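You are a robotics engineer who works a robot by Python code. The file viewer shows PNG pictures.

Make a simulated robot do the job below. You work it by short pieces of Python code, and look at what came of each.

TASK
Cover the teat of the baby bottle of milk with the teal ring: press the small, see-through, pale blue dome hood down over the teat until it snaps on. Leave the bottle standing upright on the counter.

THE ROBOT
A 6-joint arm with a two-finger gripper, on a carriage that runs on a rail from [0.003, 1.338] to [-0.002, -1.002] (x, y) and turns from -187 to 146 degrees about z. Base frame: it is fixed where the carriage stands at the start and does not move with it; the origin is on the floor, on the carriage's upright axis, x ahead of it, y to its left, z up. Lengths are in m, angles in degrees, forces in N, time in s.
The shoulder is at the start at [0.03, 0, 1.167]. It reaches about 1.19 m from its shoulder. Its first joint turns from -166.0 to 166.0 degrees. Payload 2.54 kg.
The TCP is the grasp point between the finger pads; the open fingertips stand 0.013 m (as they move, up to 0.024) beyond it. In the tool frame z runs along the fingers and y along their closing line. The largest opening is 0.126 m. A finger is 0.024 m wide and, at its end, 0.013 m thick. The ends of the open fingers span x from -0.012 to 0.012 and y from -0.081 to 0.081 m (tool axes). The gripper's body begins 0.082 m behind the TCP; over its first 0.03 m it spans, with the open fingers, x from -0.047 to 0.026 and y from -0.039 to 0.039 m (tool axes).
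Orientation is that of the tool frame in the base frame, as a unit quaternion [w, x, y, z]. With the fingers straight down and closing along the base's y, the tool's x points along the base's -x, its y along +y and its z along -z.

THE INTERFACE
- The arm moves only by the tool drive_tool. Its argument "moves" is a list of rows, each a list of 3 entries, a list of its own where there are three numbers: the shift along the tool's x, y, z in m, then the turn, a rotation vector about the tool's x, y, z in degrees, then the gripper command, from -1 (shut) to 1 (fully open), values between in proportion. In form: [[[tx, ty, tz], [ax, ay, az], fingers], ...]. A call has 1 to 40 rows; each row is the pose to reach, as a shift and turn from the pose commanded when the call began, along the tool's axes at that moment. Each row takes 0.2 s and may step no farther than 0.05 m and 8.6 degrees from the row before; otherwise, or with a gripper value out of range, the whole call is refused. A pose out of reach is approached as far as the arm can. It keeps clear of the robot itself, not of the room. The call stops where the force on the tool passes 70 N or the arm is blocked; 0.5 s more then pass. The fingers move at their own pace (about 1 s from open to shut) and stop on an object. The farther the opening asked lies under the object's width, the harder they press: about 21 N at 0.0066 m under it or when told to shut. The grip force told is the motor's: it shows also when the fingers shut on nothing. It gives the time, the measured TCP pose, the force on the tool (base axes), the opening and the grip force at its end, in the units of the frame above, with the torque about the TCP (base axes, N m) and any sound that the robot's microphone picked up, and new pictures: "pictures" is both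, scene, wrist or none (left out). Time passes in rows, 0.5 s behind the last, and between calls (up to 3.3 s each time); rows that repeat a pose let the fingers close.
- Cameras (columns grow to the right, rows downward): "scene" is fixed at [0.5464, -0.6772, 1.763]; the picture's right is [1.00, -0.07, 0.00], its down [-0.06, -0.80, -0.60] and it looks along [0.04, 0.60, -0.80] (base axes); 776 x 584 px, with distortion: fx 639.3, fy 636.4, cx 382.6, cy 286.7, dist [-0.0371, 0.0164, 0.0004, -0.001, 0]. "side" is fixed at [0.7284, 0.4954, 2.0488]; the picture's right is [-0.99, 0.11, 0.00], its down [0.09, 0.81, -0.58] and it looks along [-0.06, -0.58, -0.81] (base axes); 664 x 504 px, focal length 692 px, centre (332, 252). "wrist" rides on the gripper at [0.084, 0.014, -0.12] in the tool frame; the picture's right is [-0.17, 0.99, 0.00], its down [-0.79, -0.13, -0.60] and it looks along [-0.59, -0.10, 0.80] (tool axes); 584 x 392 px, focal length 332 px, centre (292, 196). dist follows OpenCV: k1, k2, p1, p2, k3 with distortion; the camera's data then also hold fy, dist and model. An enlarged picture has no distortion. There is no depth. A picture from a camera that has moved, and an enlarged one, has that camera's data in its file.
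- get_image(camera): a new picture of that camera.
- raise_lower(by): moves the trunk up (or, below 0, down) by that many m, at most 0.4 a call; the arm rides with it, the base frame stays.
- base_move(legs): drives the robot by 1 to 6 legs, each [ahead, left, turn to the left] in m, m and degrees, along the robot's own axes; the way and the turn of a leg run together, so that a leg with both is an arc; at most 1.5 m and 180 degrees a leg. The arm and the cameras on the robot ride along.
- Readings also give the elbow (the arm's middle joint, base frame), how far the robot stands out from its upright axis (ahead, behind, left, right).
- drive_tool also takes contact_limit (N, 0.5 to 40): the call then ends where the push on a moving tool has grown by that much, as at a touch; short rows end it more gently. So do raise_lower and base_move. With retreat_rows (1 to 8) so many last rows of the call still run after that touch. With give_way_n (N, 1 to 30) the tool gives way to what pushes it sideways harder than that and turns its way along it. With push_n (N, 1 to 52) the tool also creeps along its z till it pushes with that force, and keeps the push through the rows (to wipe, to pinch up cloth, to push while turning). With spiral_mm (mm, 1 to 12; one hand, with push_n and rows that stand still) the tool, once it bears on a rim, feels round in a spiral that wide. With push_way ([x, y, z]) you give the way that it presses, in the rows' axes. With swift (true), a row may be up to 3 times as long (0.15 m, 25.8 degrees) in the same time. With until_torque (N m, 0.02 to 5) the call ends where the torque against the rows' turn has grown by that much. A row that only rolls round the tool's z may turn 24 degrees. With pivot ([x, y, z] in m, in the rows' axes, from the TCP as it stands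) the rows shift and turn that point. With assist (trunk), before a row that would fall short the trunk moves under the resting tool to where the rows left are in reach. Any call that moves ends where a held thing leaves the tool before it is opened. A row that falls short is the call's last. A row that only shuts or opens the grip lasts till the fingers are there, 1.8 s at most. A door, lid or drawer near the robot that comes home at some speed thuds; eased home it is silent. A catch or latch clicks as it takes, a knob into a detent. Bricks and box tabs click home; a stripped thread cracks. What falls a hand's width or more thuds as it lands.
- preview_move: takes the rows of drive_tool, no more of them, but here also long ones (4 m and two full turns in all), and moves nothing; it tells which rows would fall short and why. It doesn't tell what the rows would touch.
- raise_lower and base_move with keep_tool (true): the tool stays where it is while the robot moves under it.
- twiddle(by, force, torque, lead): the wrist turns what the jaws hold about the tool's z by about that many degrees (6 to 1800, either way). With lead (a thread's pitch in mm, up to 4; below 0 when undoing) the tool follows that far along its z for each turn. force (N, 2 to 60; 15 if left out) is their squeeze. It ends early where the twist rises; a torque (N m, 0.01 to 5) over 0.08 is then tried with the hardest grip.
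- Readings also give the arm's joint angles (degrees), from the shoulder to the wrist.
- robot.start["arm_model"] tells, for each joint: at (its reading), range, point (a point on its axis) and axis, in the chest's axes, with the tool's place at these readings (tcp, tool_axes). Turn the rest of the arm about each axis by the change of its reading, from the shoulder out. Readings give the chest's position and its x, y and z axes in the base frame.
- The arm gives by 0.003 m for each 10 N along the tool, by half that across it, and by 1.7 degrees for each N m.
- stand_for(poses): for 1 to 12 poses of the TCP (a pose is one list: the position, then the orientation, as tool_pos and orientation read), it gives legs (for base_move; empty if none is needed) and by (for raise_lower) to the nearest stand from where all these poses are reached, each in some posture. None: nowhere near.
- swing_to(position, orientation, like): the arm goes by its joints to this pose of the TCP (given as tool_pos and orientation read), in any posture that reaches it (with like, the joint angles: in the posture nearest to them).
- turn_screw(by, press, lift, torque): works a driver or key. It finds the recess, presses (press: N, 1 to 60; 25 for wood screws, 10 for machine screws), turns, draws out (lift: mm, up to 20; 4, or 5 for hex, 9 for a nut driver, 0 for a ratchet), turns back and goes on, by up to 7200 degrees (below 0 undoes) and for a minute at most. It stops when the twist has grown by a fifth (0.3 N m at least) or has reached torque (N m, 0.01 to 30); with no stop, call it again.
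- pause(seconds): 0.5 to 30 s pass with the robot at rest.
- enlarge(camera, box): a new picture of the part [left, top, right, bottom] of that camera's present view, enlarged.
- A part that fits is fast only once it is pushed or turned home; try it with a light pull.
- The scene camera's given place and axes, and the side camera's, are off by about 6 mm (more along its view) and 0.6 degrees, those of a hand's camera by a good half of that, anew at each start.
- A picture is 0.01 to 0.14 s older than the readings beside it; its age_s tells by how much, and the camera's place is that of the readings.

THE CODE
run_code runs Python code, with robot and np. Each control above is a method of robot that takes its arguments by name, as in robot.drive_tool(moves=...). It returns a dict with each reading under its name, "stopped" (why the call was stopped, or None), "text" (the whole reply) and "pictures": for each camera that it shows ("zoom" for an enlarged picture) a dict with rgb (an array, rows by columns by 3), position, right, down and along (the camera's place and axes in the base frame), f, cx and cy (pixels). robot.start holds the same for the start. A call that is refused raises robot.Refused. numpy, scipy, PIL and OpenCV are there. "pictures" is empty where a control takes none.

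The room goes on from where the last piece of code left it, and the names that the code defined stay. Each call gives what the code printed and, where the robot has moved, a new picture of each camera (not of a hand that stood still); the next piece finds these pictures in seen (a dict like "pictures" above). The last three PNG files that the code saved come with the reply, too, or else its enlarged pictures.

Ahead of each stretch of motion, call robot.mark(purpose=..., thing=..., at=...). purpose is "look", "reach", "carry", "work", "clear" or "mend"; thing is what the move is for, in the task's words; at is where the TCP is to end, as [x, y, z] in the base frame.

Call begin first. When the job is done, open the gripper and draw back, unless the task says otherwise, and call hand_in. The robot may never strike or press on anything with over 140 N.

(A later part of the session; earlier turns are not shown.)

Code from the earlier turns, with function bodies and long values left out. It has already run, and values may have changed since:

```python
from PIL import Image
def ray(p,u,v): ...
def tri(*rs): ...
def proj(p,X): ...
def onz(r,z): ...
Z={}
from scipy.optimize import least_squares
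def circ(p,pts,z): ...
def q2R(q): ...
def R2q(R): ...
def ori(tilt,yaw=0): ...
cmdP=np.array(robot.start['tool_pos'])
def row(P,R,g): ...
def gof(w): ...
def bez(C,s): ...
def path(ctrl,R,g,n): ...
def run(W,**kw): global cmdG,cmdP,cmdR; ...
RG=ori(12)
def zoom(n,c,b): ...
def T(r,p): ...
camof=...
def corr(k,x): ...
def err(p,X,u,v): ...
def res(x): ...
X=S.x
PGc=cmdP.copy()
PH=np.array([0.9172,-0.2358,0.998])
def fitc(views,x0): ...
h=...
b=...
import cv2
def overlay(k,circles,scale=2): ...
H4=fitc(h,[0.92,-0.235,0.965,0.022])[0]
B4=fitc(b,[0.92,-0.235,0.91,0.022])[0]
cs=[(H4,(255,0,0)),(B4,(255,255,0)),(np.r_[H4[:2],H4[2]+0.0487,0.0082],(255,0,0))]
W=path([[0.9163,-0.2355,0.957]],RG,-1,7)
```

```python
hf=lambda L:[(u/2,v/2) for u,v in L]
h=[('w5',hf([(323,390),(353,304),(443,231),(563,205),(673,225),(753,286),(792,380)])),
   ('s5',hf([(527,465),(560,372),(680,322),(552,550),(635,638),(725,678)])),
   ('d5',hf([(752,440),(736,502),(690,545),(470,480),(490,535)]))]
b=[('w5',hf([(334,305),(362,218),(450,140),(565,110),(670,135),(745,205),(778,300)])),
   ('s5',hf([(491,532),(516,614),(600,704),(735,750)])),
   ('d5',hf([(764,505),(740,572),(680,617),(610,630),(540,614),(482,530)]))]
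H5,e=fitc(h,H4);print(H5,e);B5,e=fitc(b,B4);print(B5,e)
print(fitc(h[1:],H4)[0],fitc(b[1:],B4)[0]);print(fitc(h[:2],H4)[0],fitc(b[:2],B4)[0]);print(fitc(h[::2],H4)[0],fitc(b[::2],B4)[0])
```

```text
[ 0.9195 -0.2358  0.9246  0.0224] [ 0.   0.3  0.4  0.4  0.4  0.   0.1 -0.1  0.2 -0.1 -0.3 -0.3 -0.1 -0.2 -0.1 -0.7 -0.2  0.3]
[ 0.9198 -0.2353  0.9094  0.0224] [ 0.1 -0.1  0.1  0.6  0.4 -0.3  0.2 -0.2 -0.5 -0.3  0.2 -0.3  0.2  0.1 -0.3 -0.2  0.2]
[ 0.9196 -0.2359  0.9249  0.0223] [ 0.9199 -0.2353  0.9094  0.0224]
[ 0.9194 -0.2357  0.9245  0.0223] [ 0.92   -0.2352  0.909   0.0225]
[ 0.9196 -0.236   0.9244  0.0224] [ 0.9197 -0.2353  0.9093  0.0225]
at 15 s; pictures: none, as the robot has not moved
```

```python
robot.mark(purpose="work",thing="pale blue dome hood onto the baby bottle",at=[0.9166,-0.235,0.944])
zs=[0.955,0.9525,0.950,0.948,0.946,0.9445,0.943,0.9415,0.940,0.939,0.938,0.937,0.937,0.937]
W=[(np.array([0.9166+0.1*max(0,0.944-z),-0.235,z]),RG,-1) for z in zs]
r6=run(W,pictures="none",contact_limit=26)
def look(n):
    zoom('w'+n,'wrist',[190,75,430,236]);camof['w'+n]='wrist'
    zoom('s'+n,'scene',[555,330,665,413]);camof['s'+n]='scene'
    zoom('d'+n,'side',[140,255,250,338]);camof['d'+n]='side'
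    Image.fromarray(overlay('w'+n,[])).save('a.png');Image.fromarray(overlay('s'+n,[])).save('b.png');Image.fromarray(overlay('d'+n,[])).save('c.png')
look('6')
```

```text
time: 18.4
tool_pos: [0.9168, -0.2341, 0.9437]
orientation: [0.106, 0.001, 0.994, -0.001]
contact_force: [1.3, -0.6, 17.1]
mean force: [1.22, -0.48, 17.64]
ft_torque: [-0.06, -0.11, 0.03]
grip_width: 0.0451
grasp_force: 19.3
joint angles: [15.6, 64.3, 0.0, 117.1, 3.2, 78.4, -15.8]
elbow: [0.4169, -0.1096, 1.3595]
joints allow a turn about the tool's z of: [180.0, -150.0]
trunk travel left (down, up): [-0.388, 0.102]
robot x, y, heading: [0.0028, -0.0004, 0.2]
stands out: [0.943, 0.238, 1.568, 1.233]
chest position: [-0.0009, 0.0007, 1.1668]
chest axes: [[1.0, 0.0, 0.0011], [0.0, 1.0, -0.0002], [-0.0011, 0.0002, 1.0]]
heard: snap
at 18 s; pictures: scene, wrist, side, a.png, b.png, c.png
```

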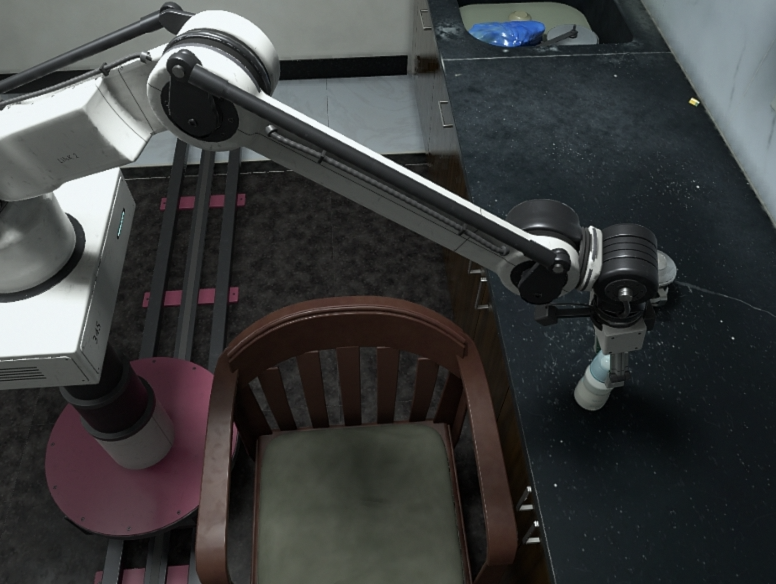

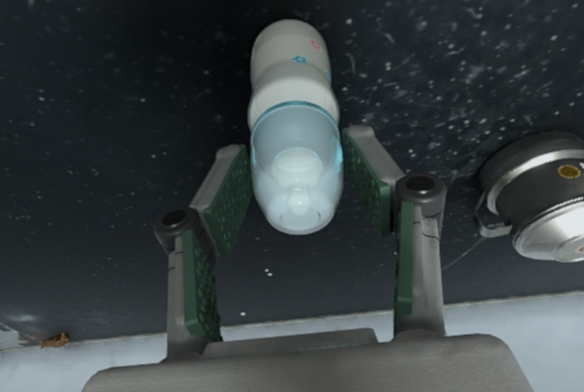

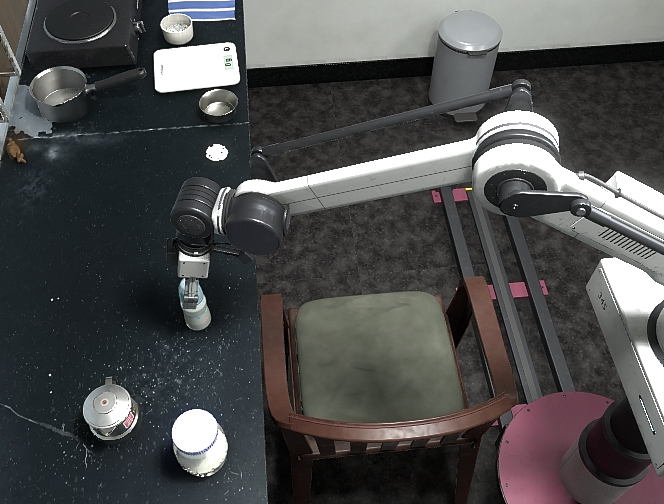

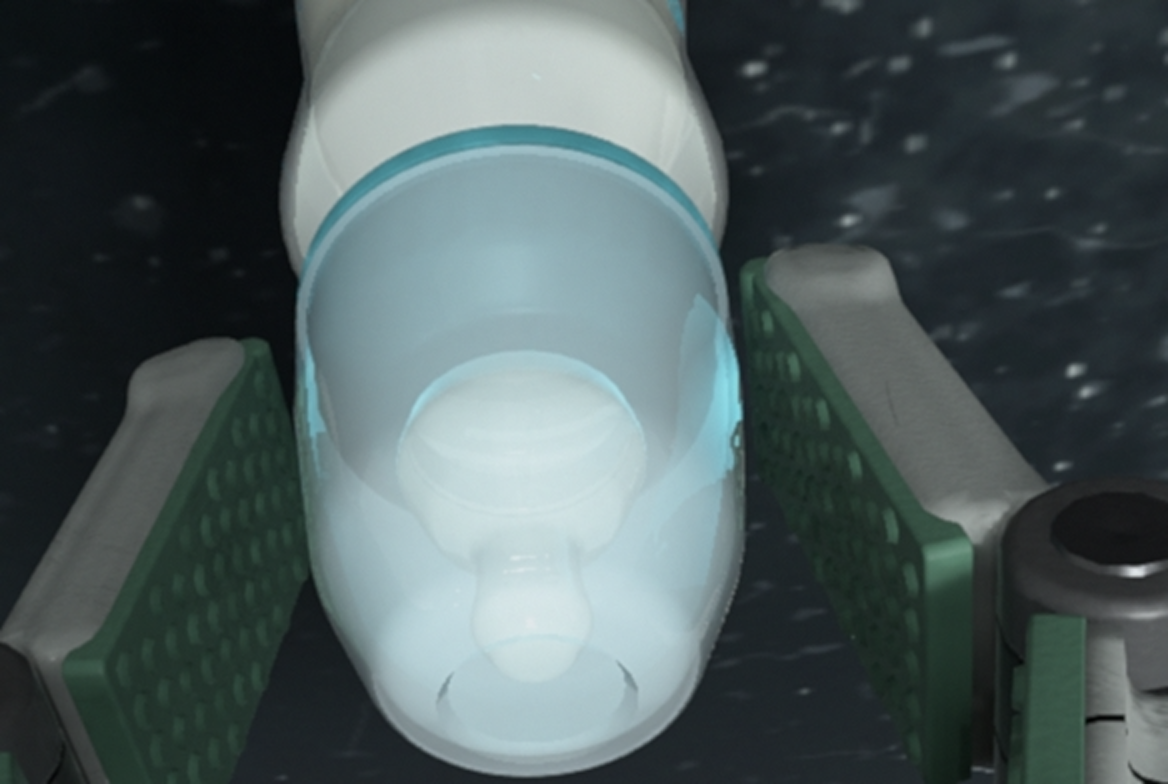

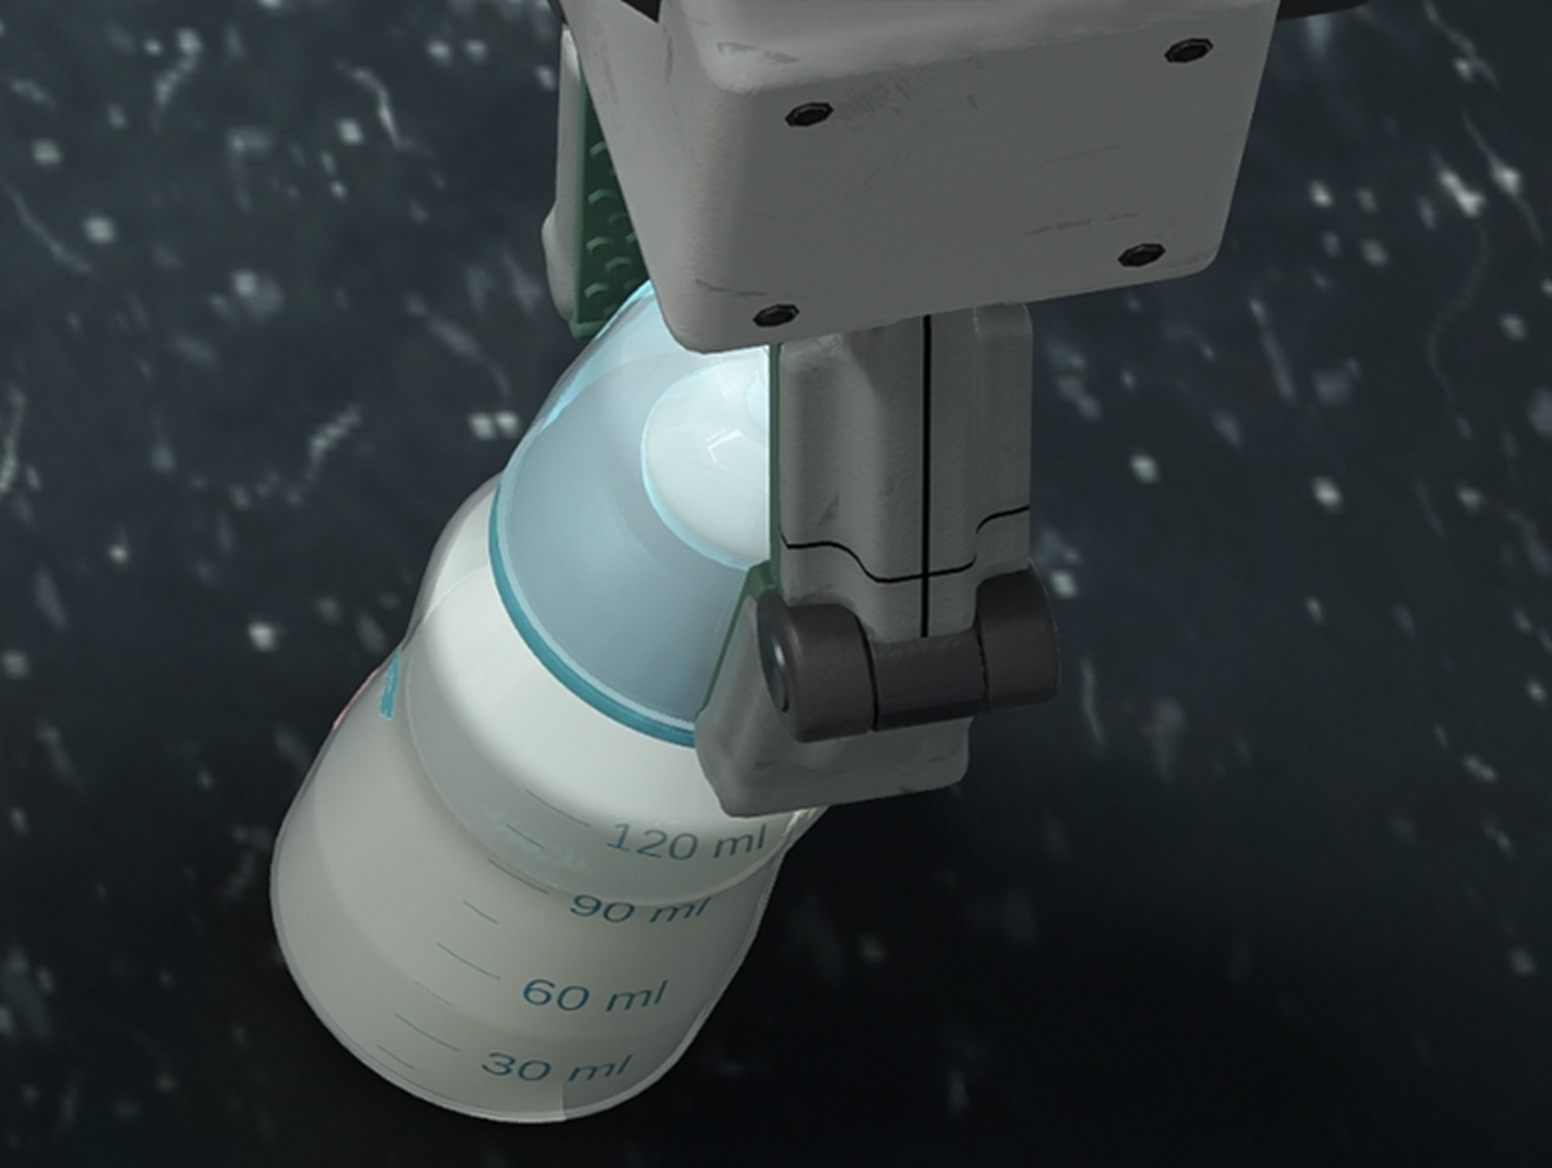

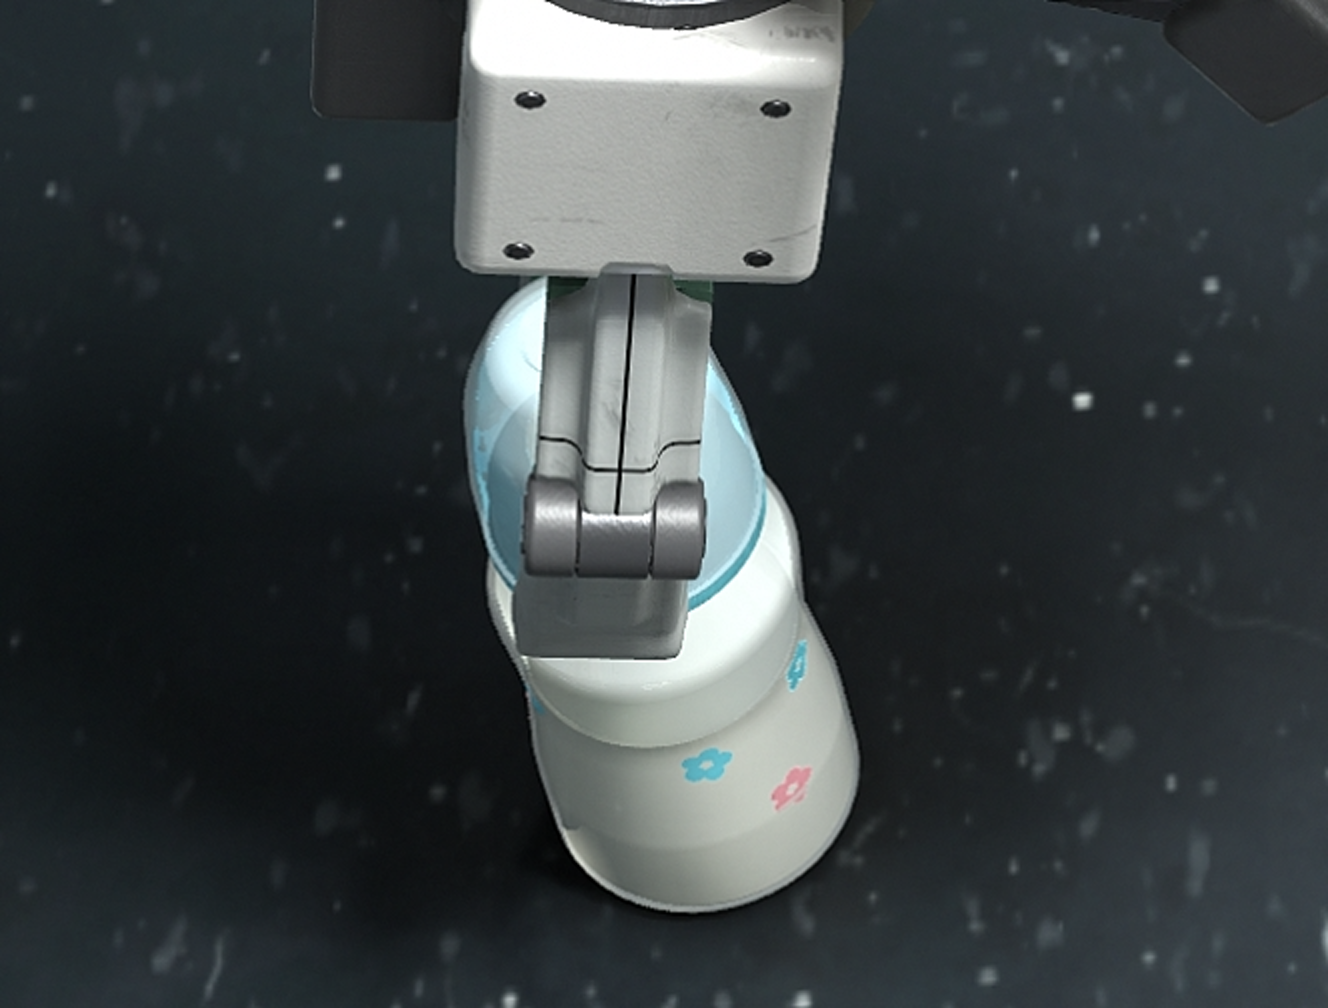

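```python
robot.mark(purpose="work",thing="pale blue dome hood, light pull to check the snap",at=[0.9166,-0.235,0.9475])
W=path([[0.9166,-0.235,0.9475]],RG,-1,5);W+= [W[-1]]*3
r7=run(W,pictures="none")
look('7')
```

```text
time: 20.1
tool_pos: [0.9169, -0.2327, 0.9468]
orientation: [0.105, 0.001, 0.995, -0.001]
contact_force: [-0.1, -0.3, -1.4]
mean force: [0.12, 0.11, -1.36]
ft_torque: [-0.03, 0.01, 0.0]
grip_width: 0.0451
grasp_force: 19.3
joint angles: [15.6, 63.9, 0.0, 116.8, 3.1, 78.5, -15.8]
elbow: [0.4178, -0.1074, 1.3674]
joints allow a turn about the tool's z of: [180.0, -150.0]
trunk travel left (down, up): [-0.388, 0.102]
robot x, y, heading: [0.0028, -0.0004, 0.2]
stands out: [0.944, 0.238, 1.568, 1.233]
chest position: [0.0011, 0.0001, 1.166]
chest axes: [[1.0, 0.0, -0.0001], [0.0, 1.0, 0.0], [0.0001, 0.0, 1.0]]
at 20 s; pictures: scene, wrist, side, a.png, b.png, c.png
```

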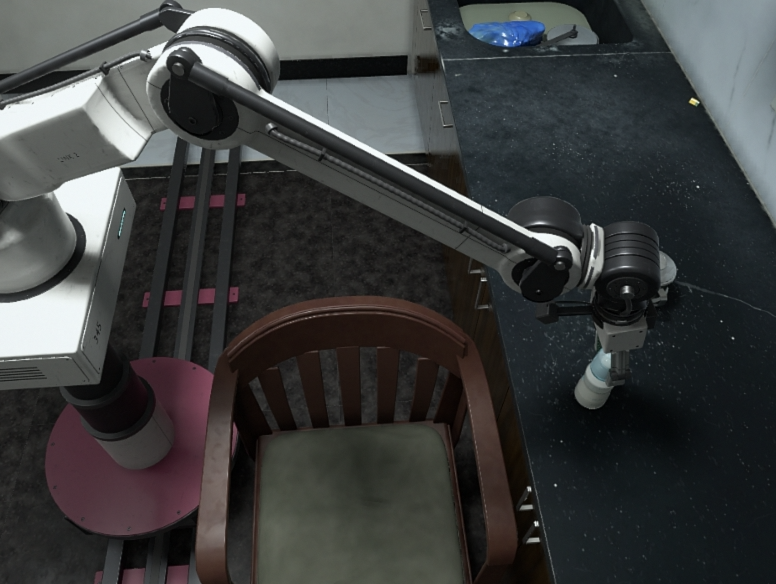

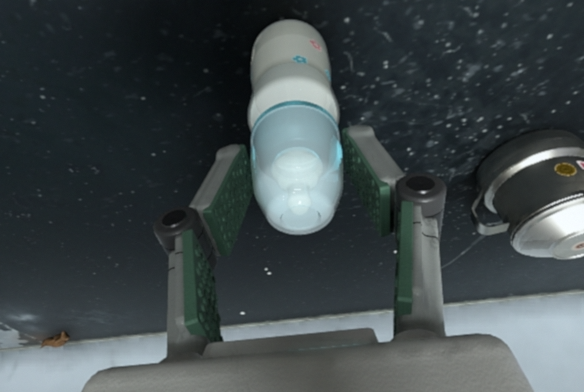

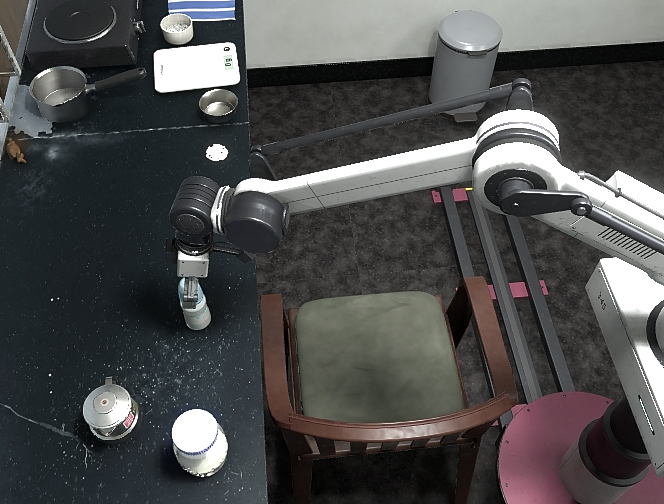

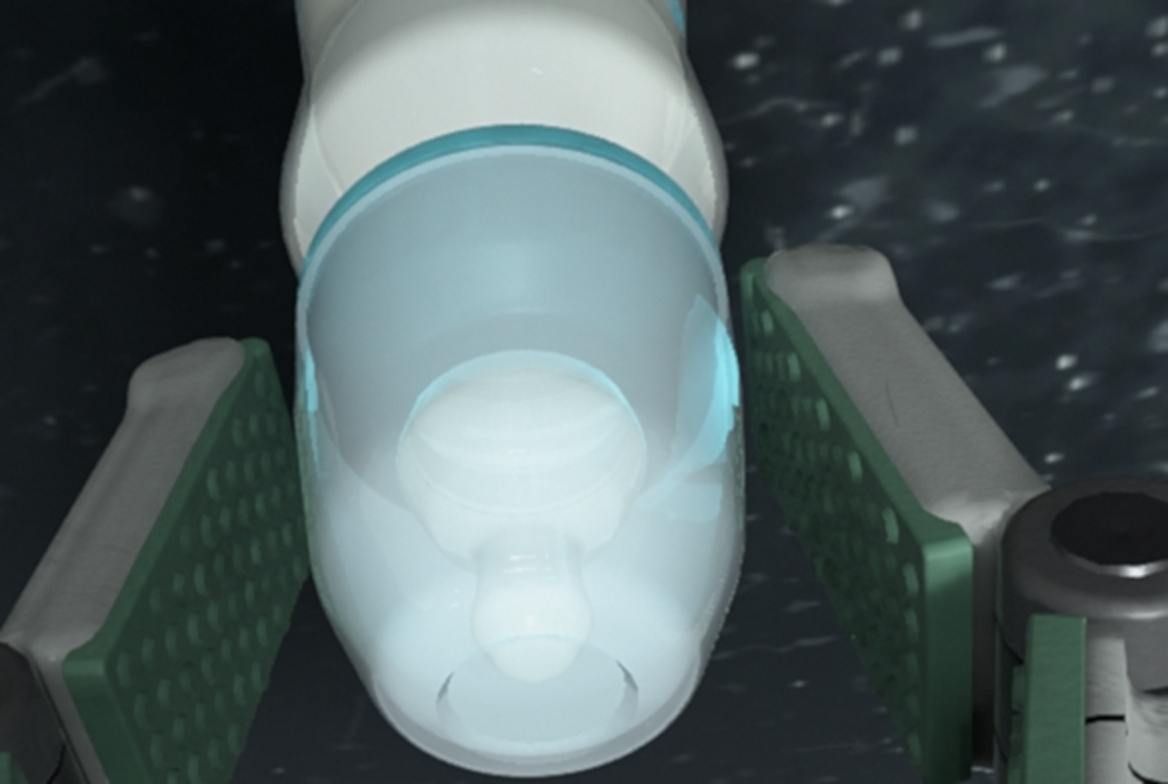

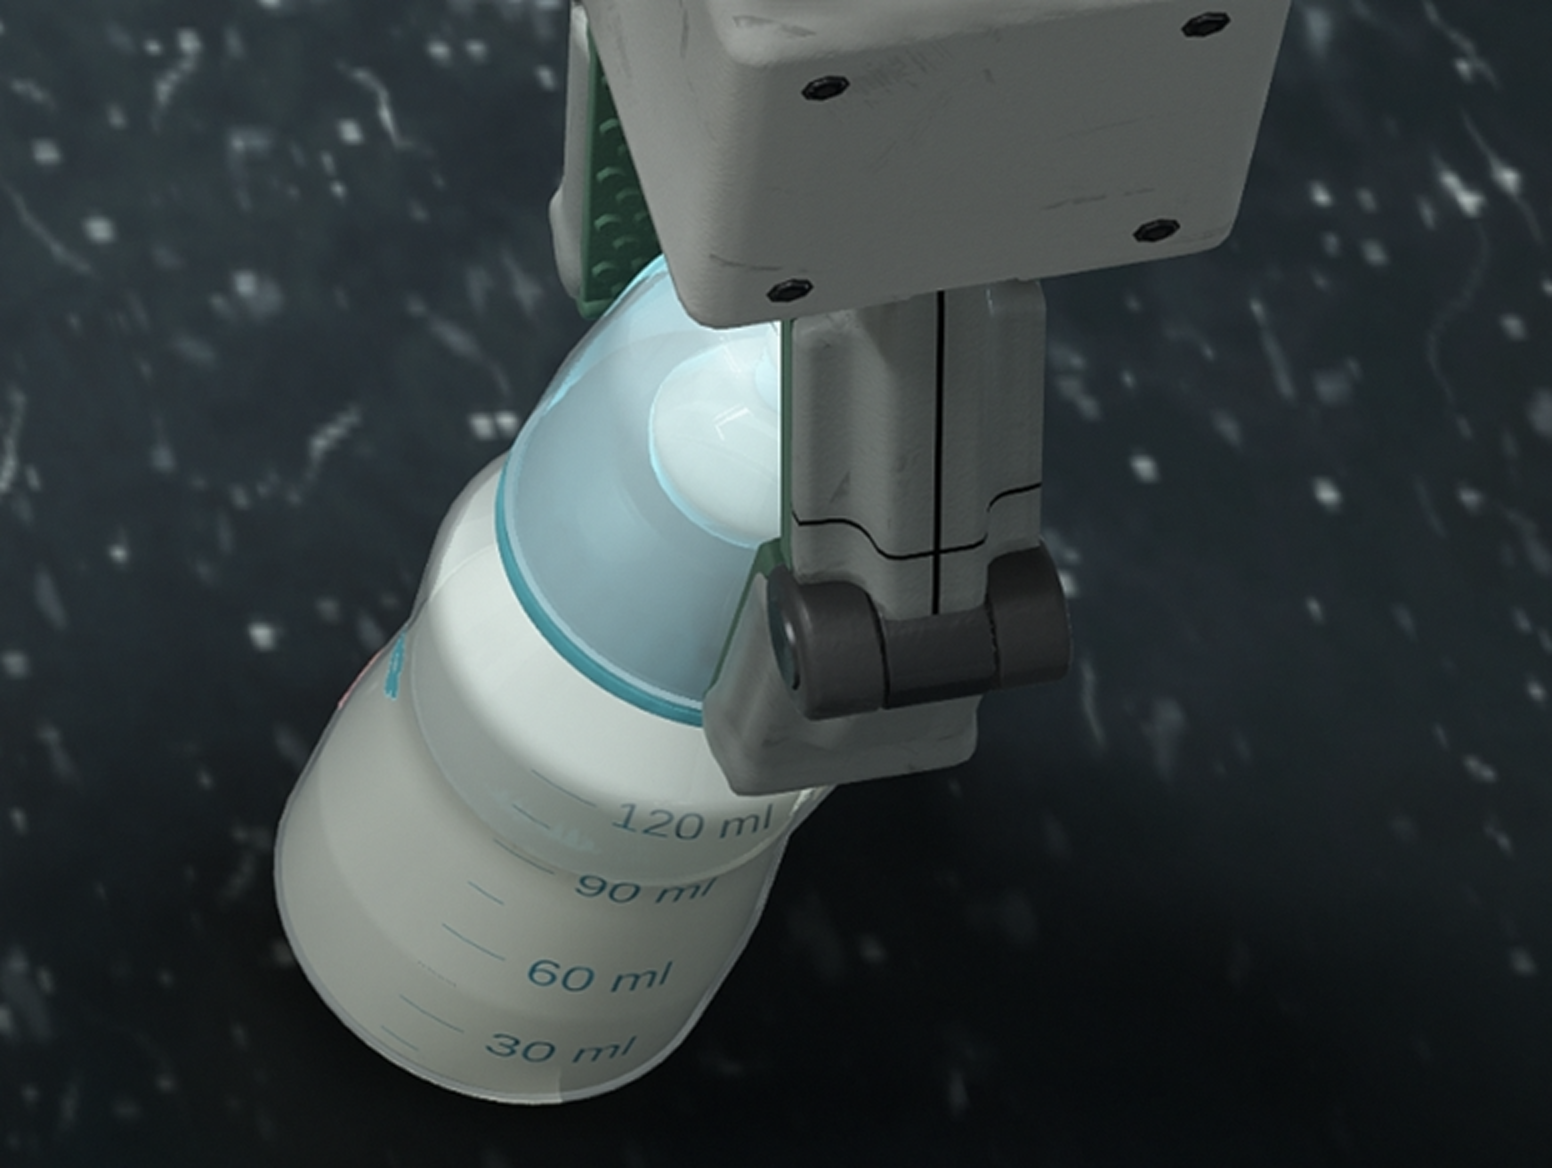

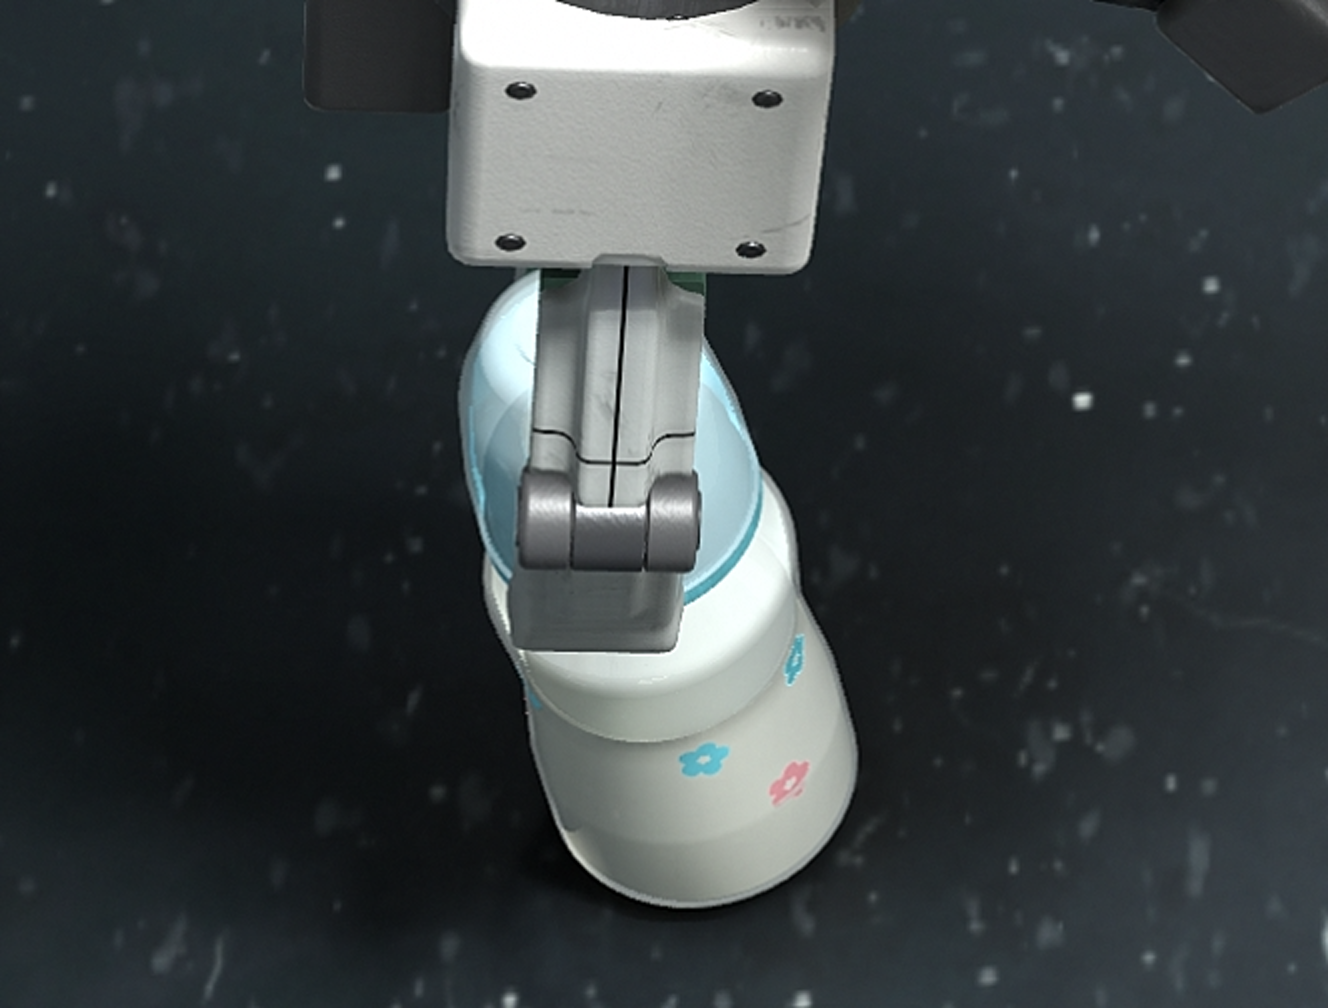

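```python
robot.mark(purpose="carry",thing="baby bottle with its hood on",at=[0.9166,-0.235,0.9432])
W=path([[0.9166,-0.235,0.9432]],RG,-1,3);W+=[W[-1]]*2
r8=run(W,pictures="none")
if r8['mean force'][2]>-0.6:
    PE=[0.82,-0.23,1.09]
    robot.mark(purpose="clear",thing="baby bottle with its hood on",at=PE)
    W0=[(cmdP,RG,gof(w)) for w in [0.055,0.07,0.085]]
    cmdG=gof(0.085)
    W=W0+path([[0.905,-0.235,1.06],PE],RG,1,9)
    r9=run(W,pictures="none")
    look('9')
```

```text
time: 21.2
tool_pos: [0.9167, -0.234, 0.9438]
orientation: [0.105, 0.001, 0.995, -0.001]
contact_force: [-0.4, -0.5, 2.9]
mean force: [0.17, -0.1, 3.77]
ft_torque: [0.03, -0.05, 0.01]
grip_width: 0.0451
grasp_force: 19.8
joint angles: [15.6, 64.1, 0.0, 117.1, 3.1, 78.5, -15.8]
elbow: [0.416, -0.1069, 1.3613]
joints allow a turn about the tool's z of: [180.0, -150.0]
trunk travel left (down, up): [-0.388, 0.102]
robot x, y, heading: [0.0028, -0.0004, 0.2]
stands out: [0.944, 0.238, 1.568, 1.233]
chest position: [0.0008, 0.0002, 1.1661]
chest axes: [[1.0, 0.0, 0.0002], [0.0, 1.0, -0.0001], [-0.0002, 0.0001, 1.0]]
time: 24.8
tool_pos: [0.8209, -0.2306, 1.09]
orientation: [0.106, 0.001, 0.994, -0.002]
contact_force: [-0.3, -0.3, -0.3]
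ft_torque: [0.02, -0.03, 0.0]
grip_width: 0.1236
grasp_force: 0.1
joint angles: [17.2, 42.6, 0.0, 115.2, 3.5, 78.4, -17.4]
elbow: [0.3199, -0.0894, 1.4966]
joints allow a turn about the tool's z of: [190.0, -150.0]
trunk travel left (down, up): [-0.388, 0.102]
robot x, y, heading: [0.0028, -0.0004, 0.2]
stands out: [0.848, 0.238, 1.568, 1.233]
chest position: [0.001, 0.0001, 1.166]
chest axes: [[1.0, 0.0, 0.0], [0.0, 1.0, 0.0], [0.0, 0.0, 1.0]]
at 25 s; pictures: scene, wrist, side, a.png, b.png, c.png
```

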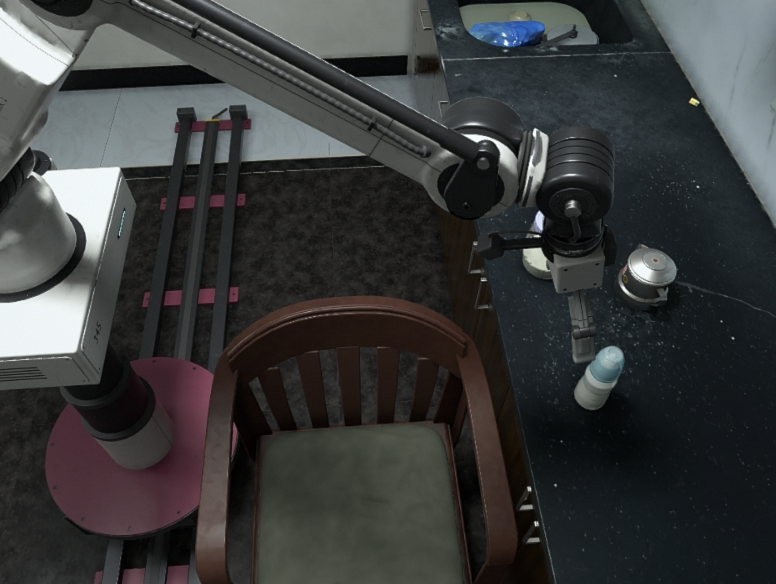

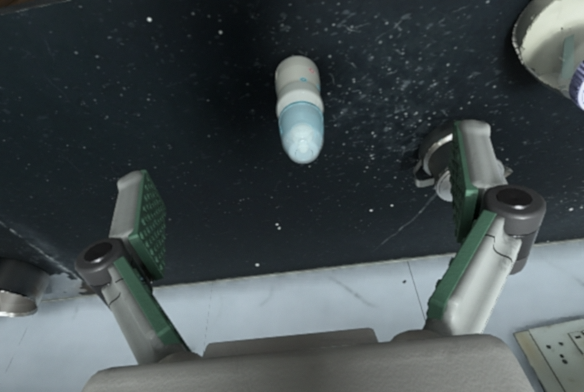

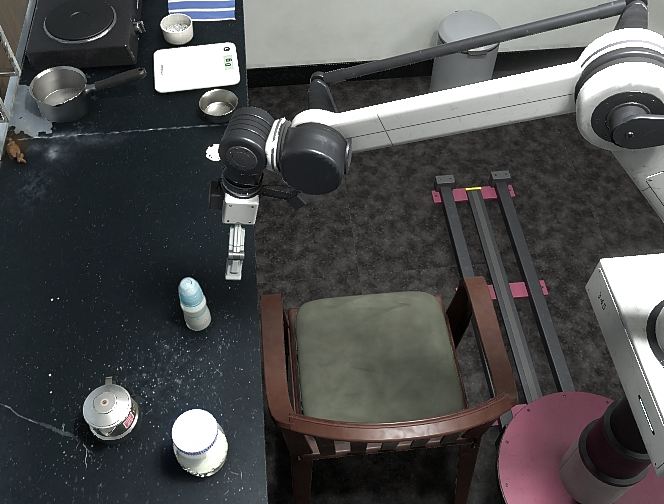

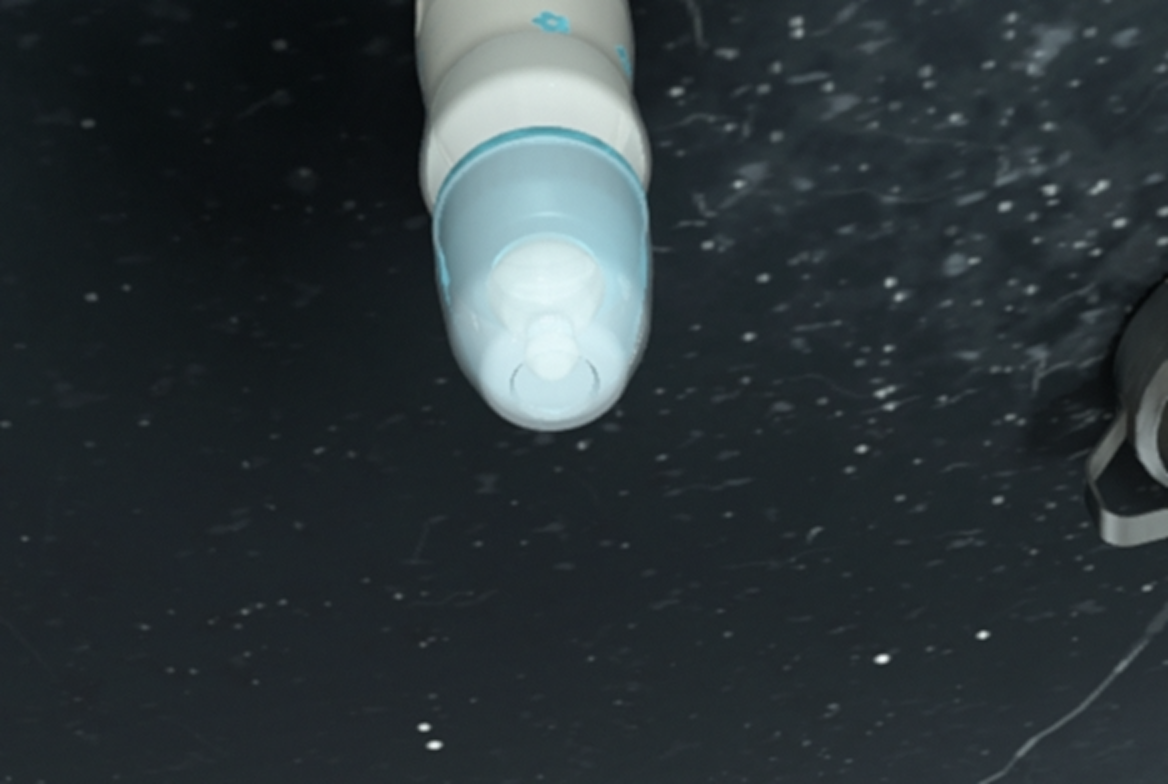

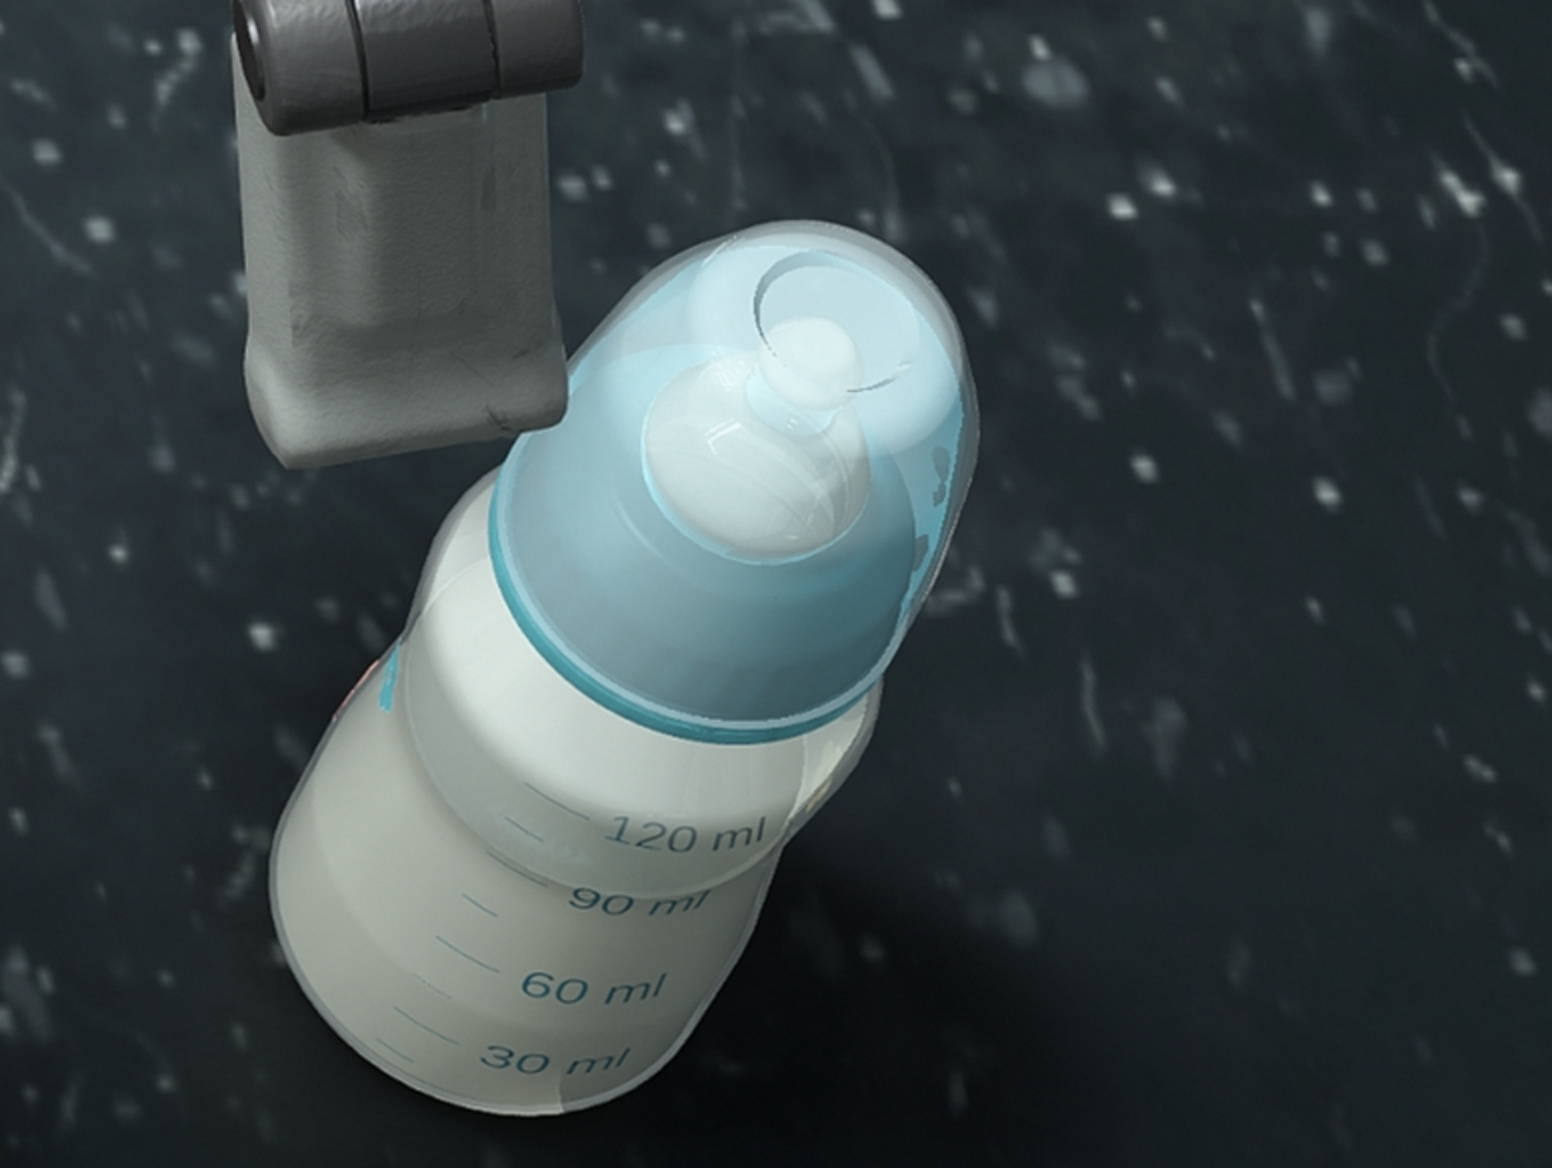

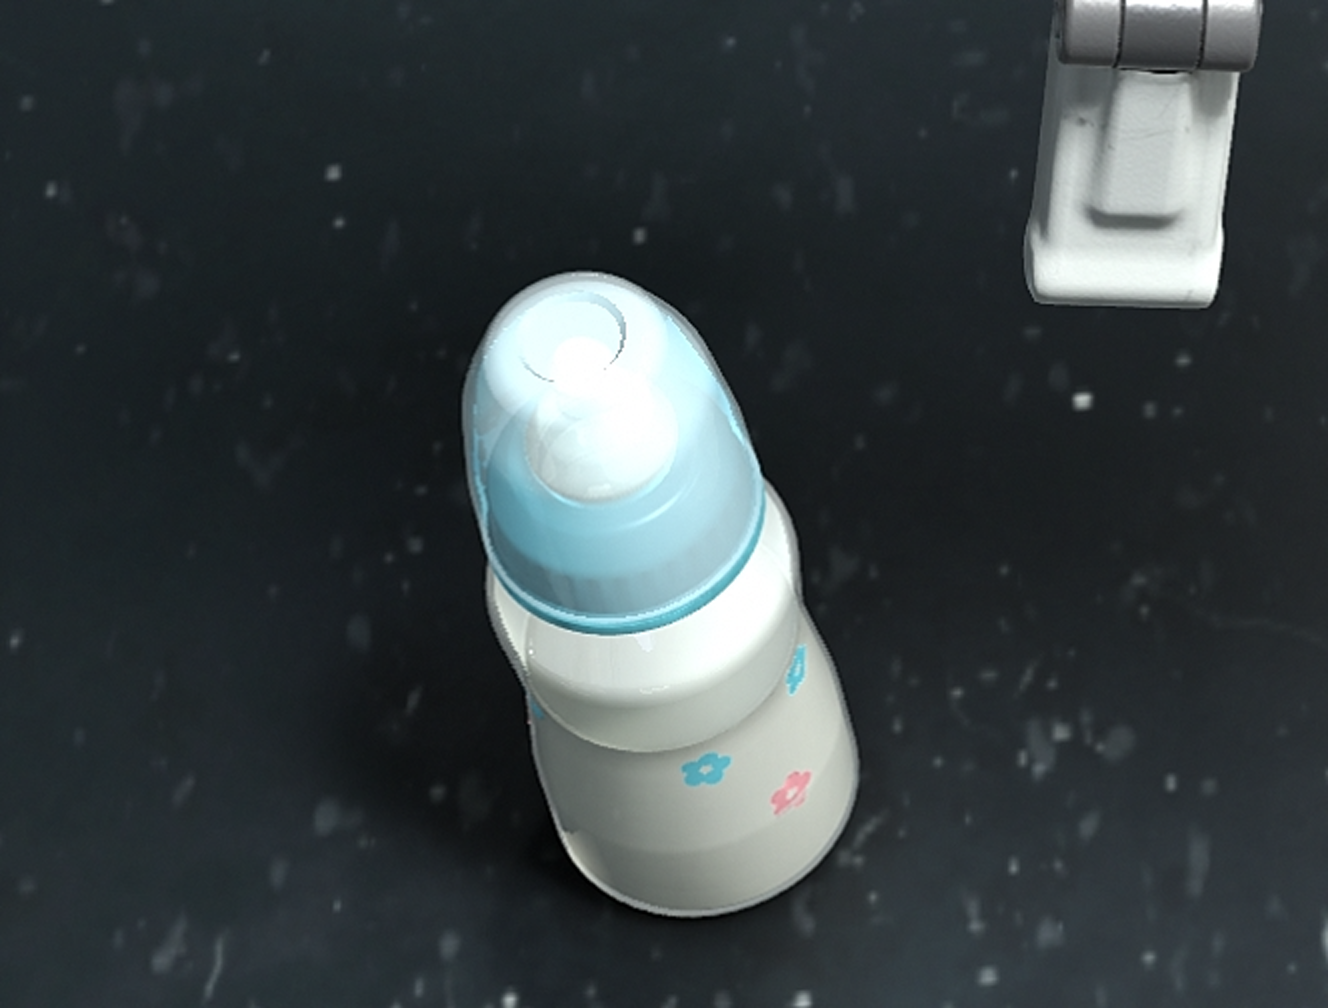

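Request:
hand_in()

```text
Handed in.
```

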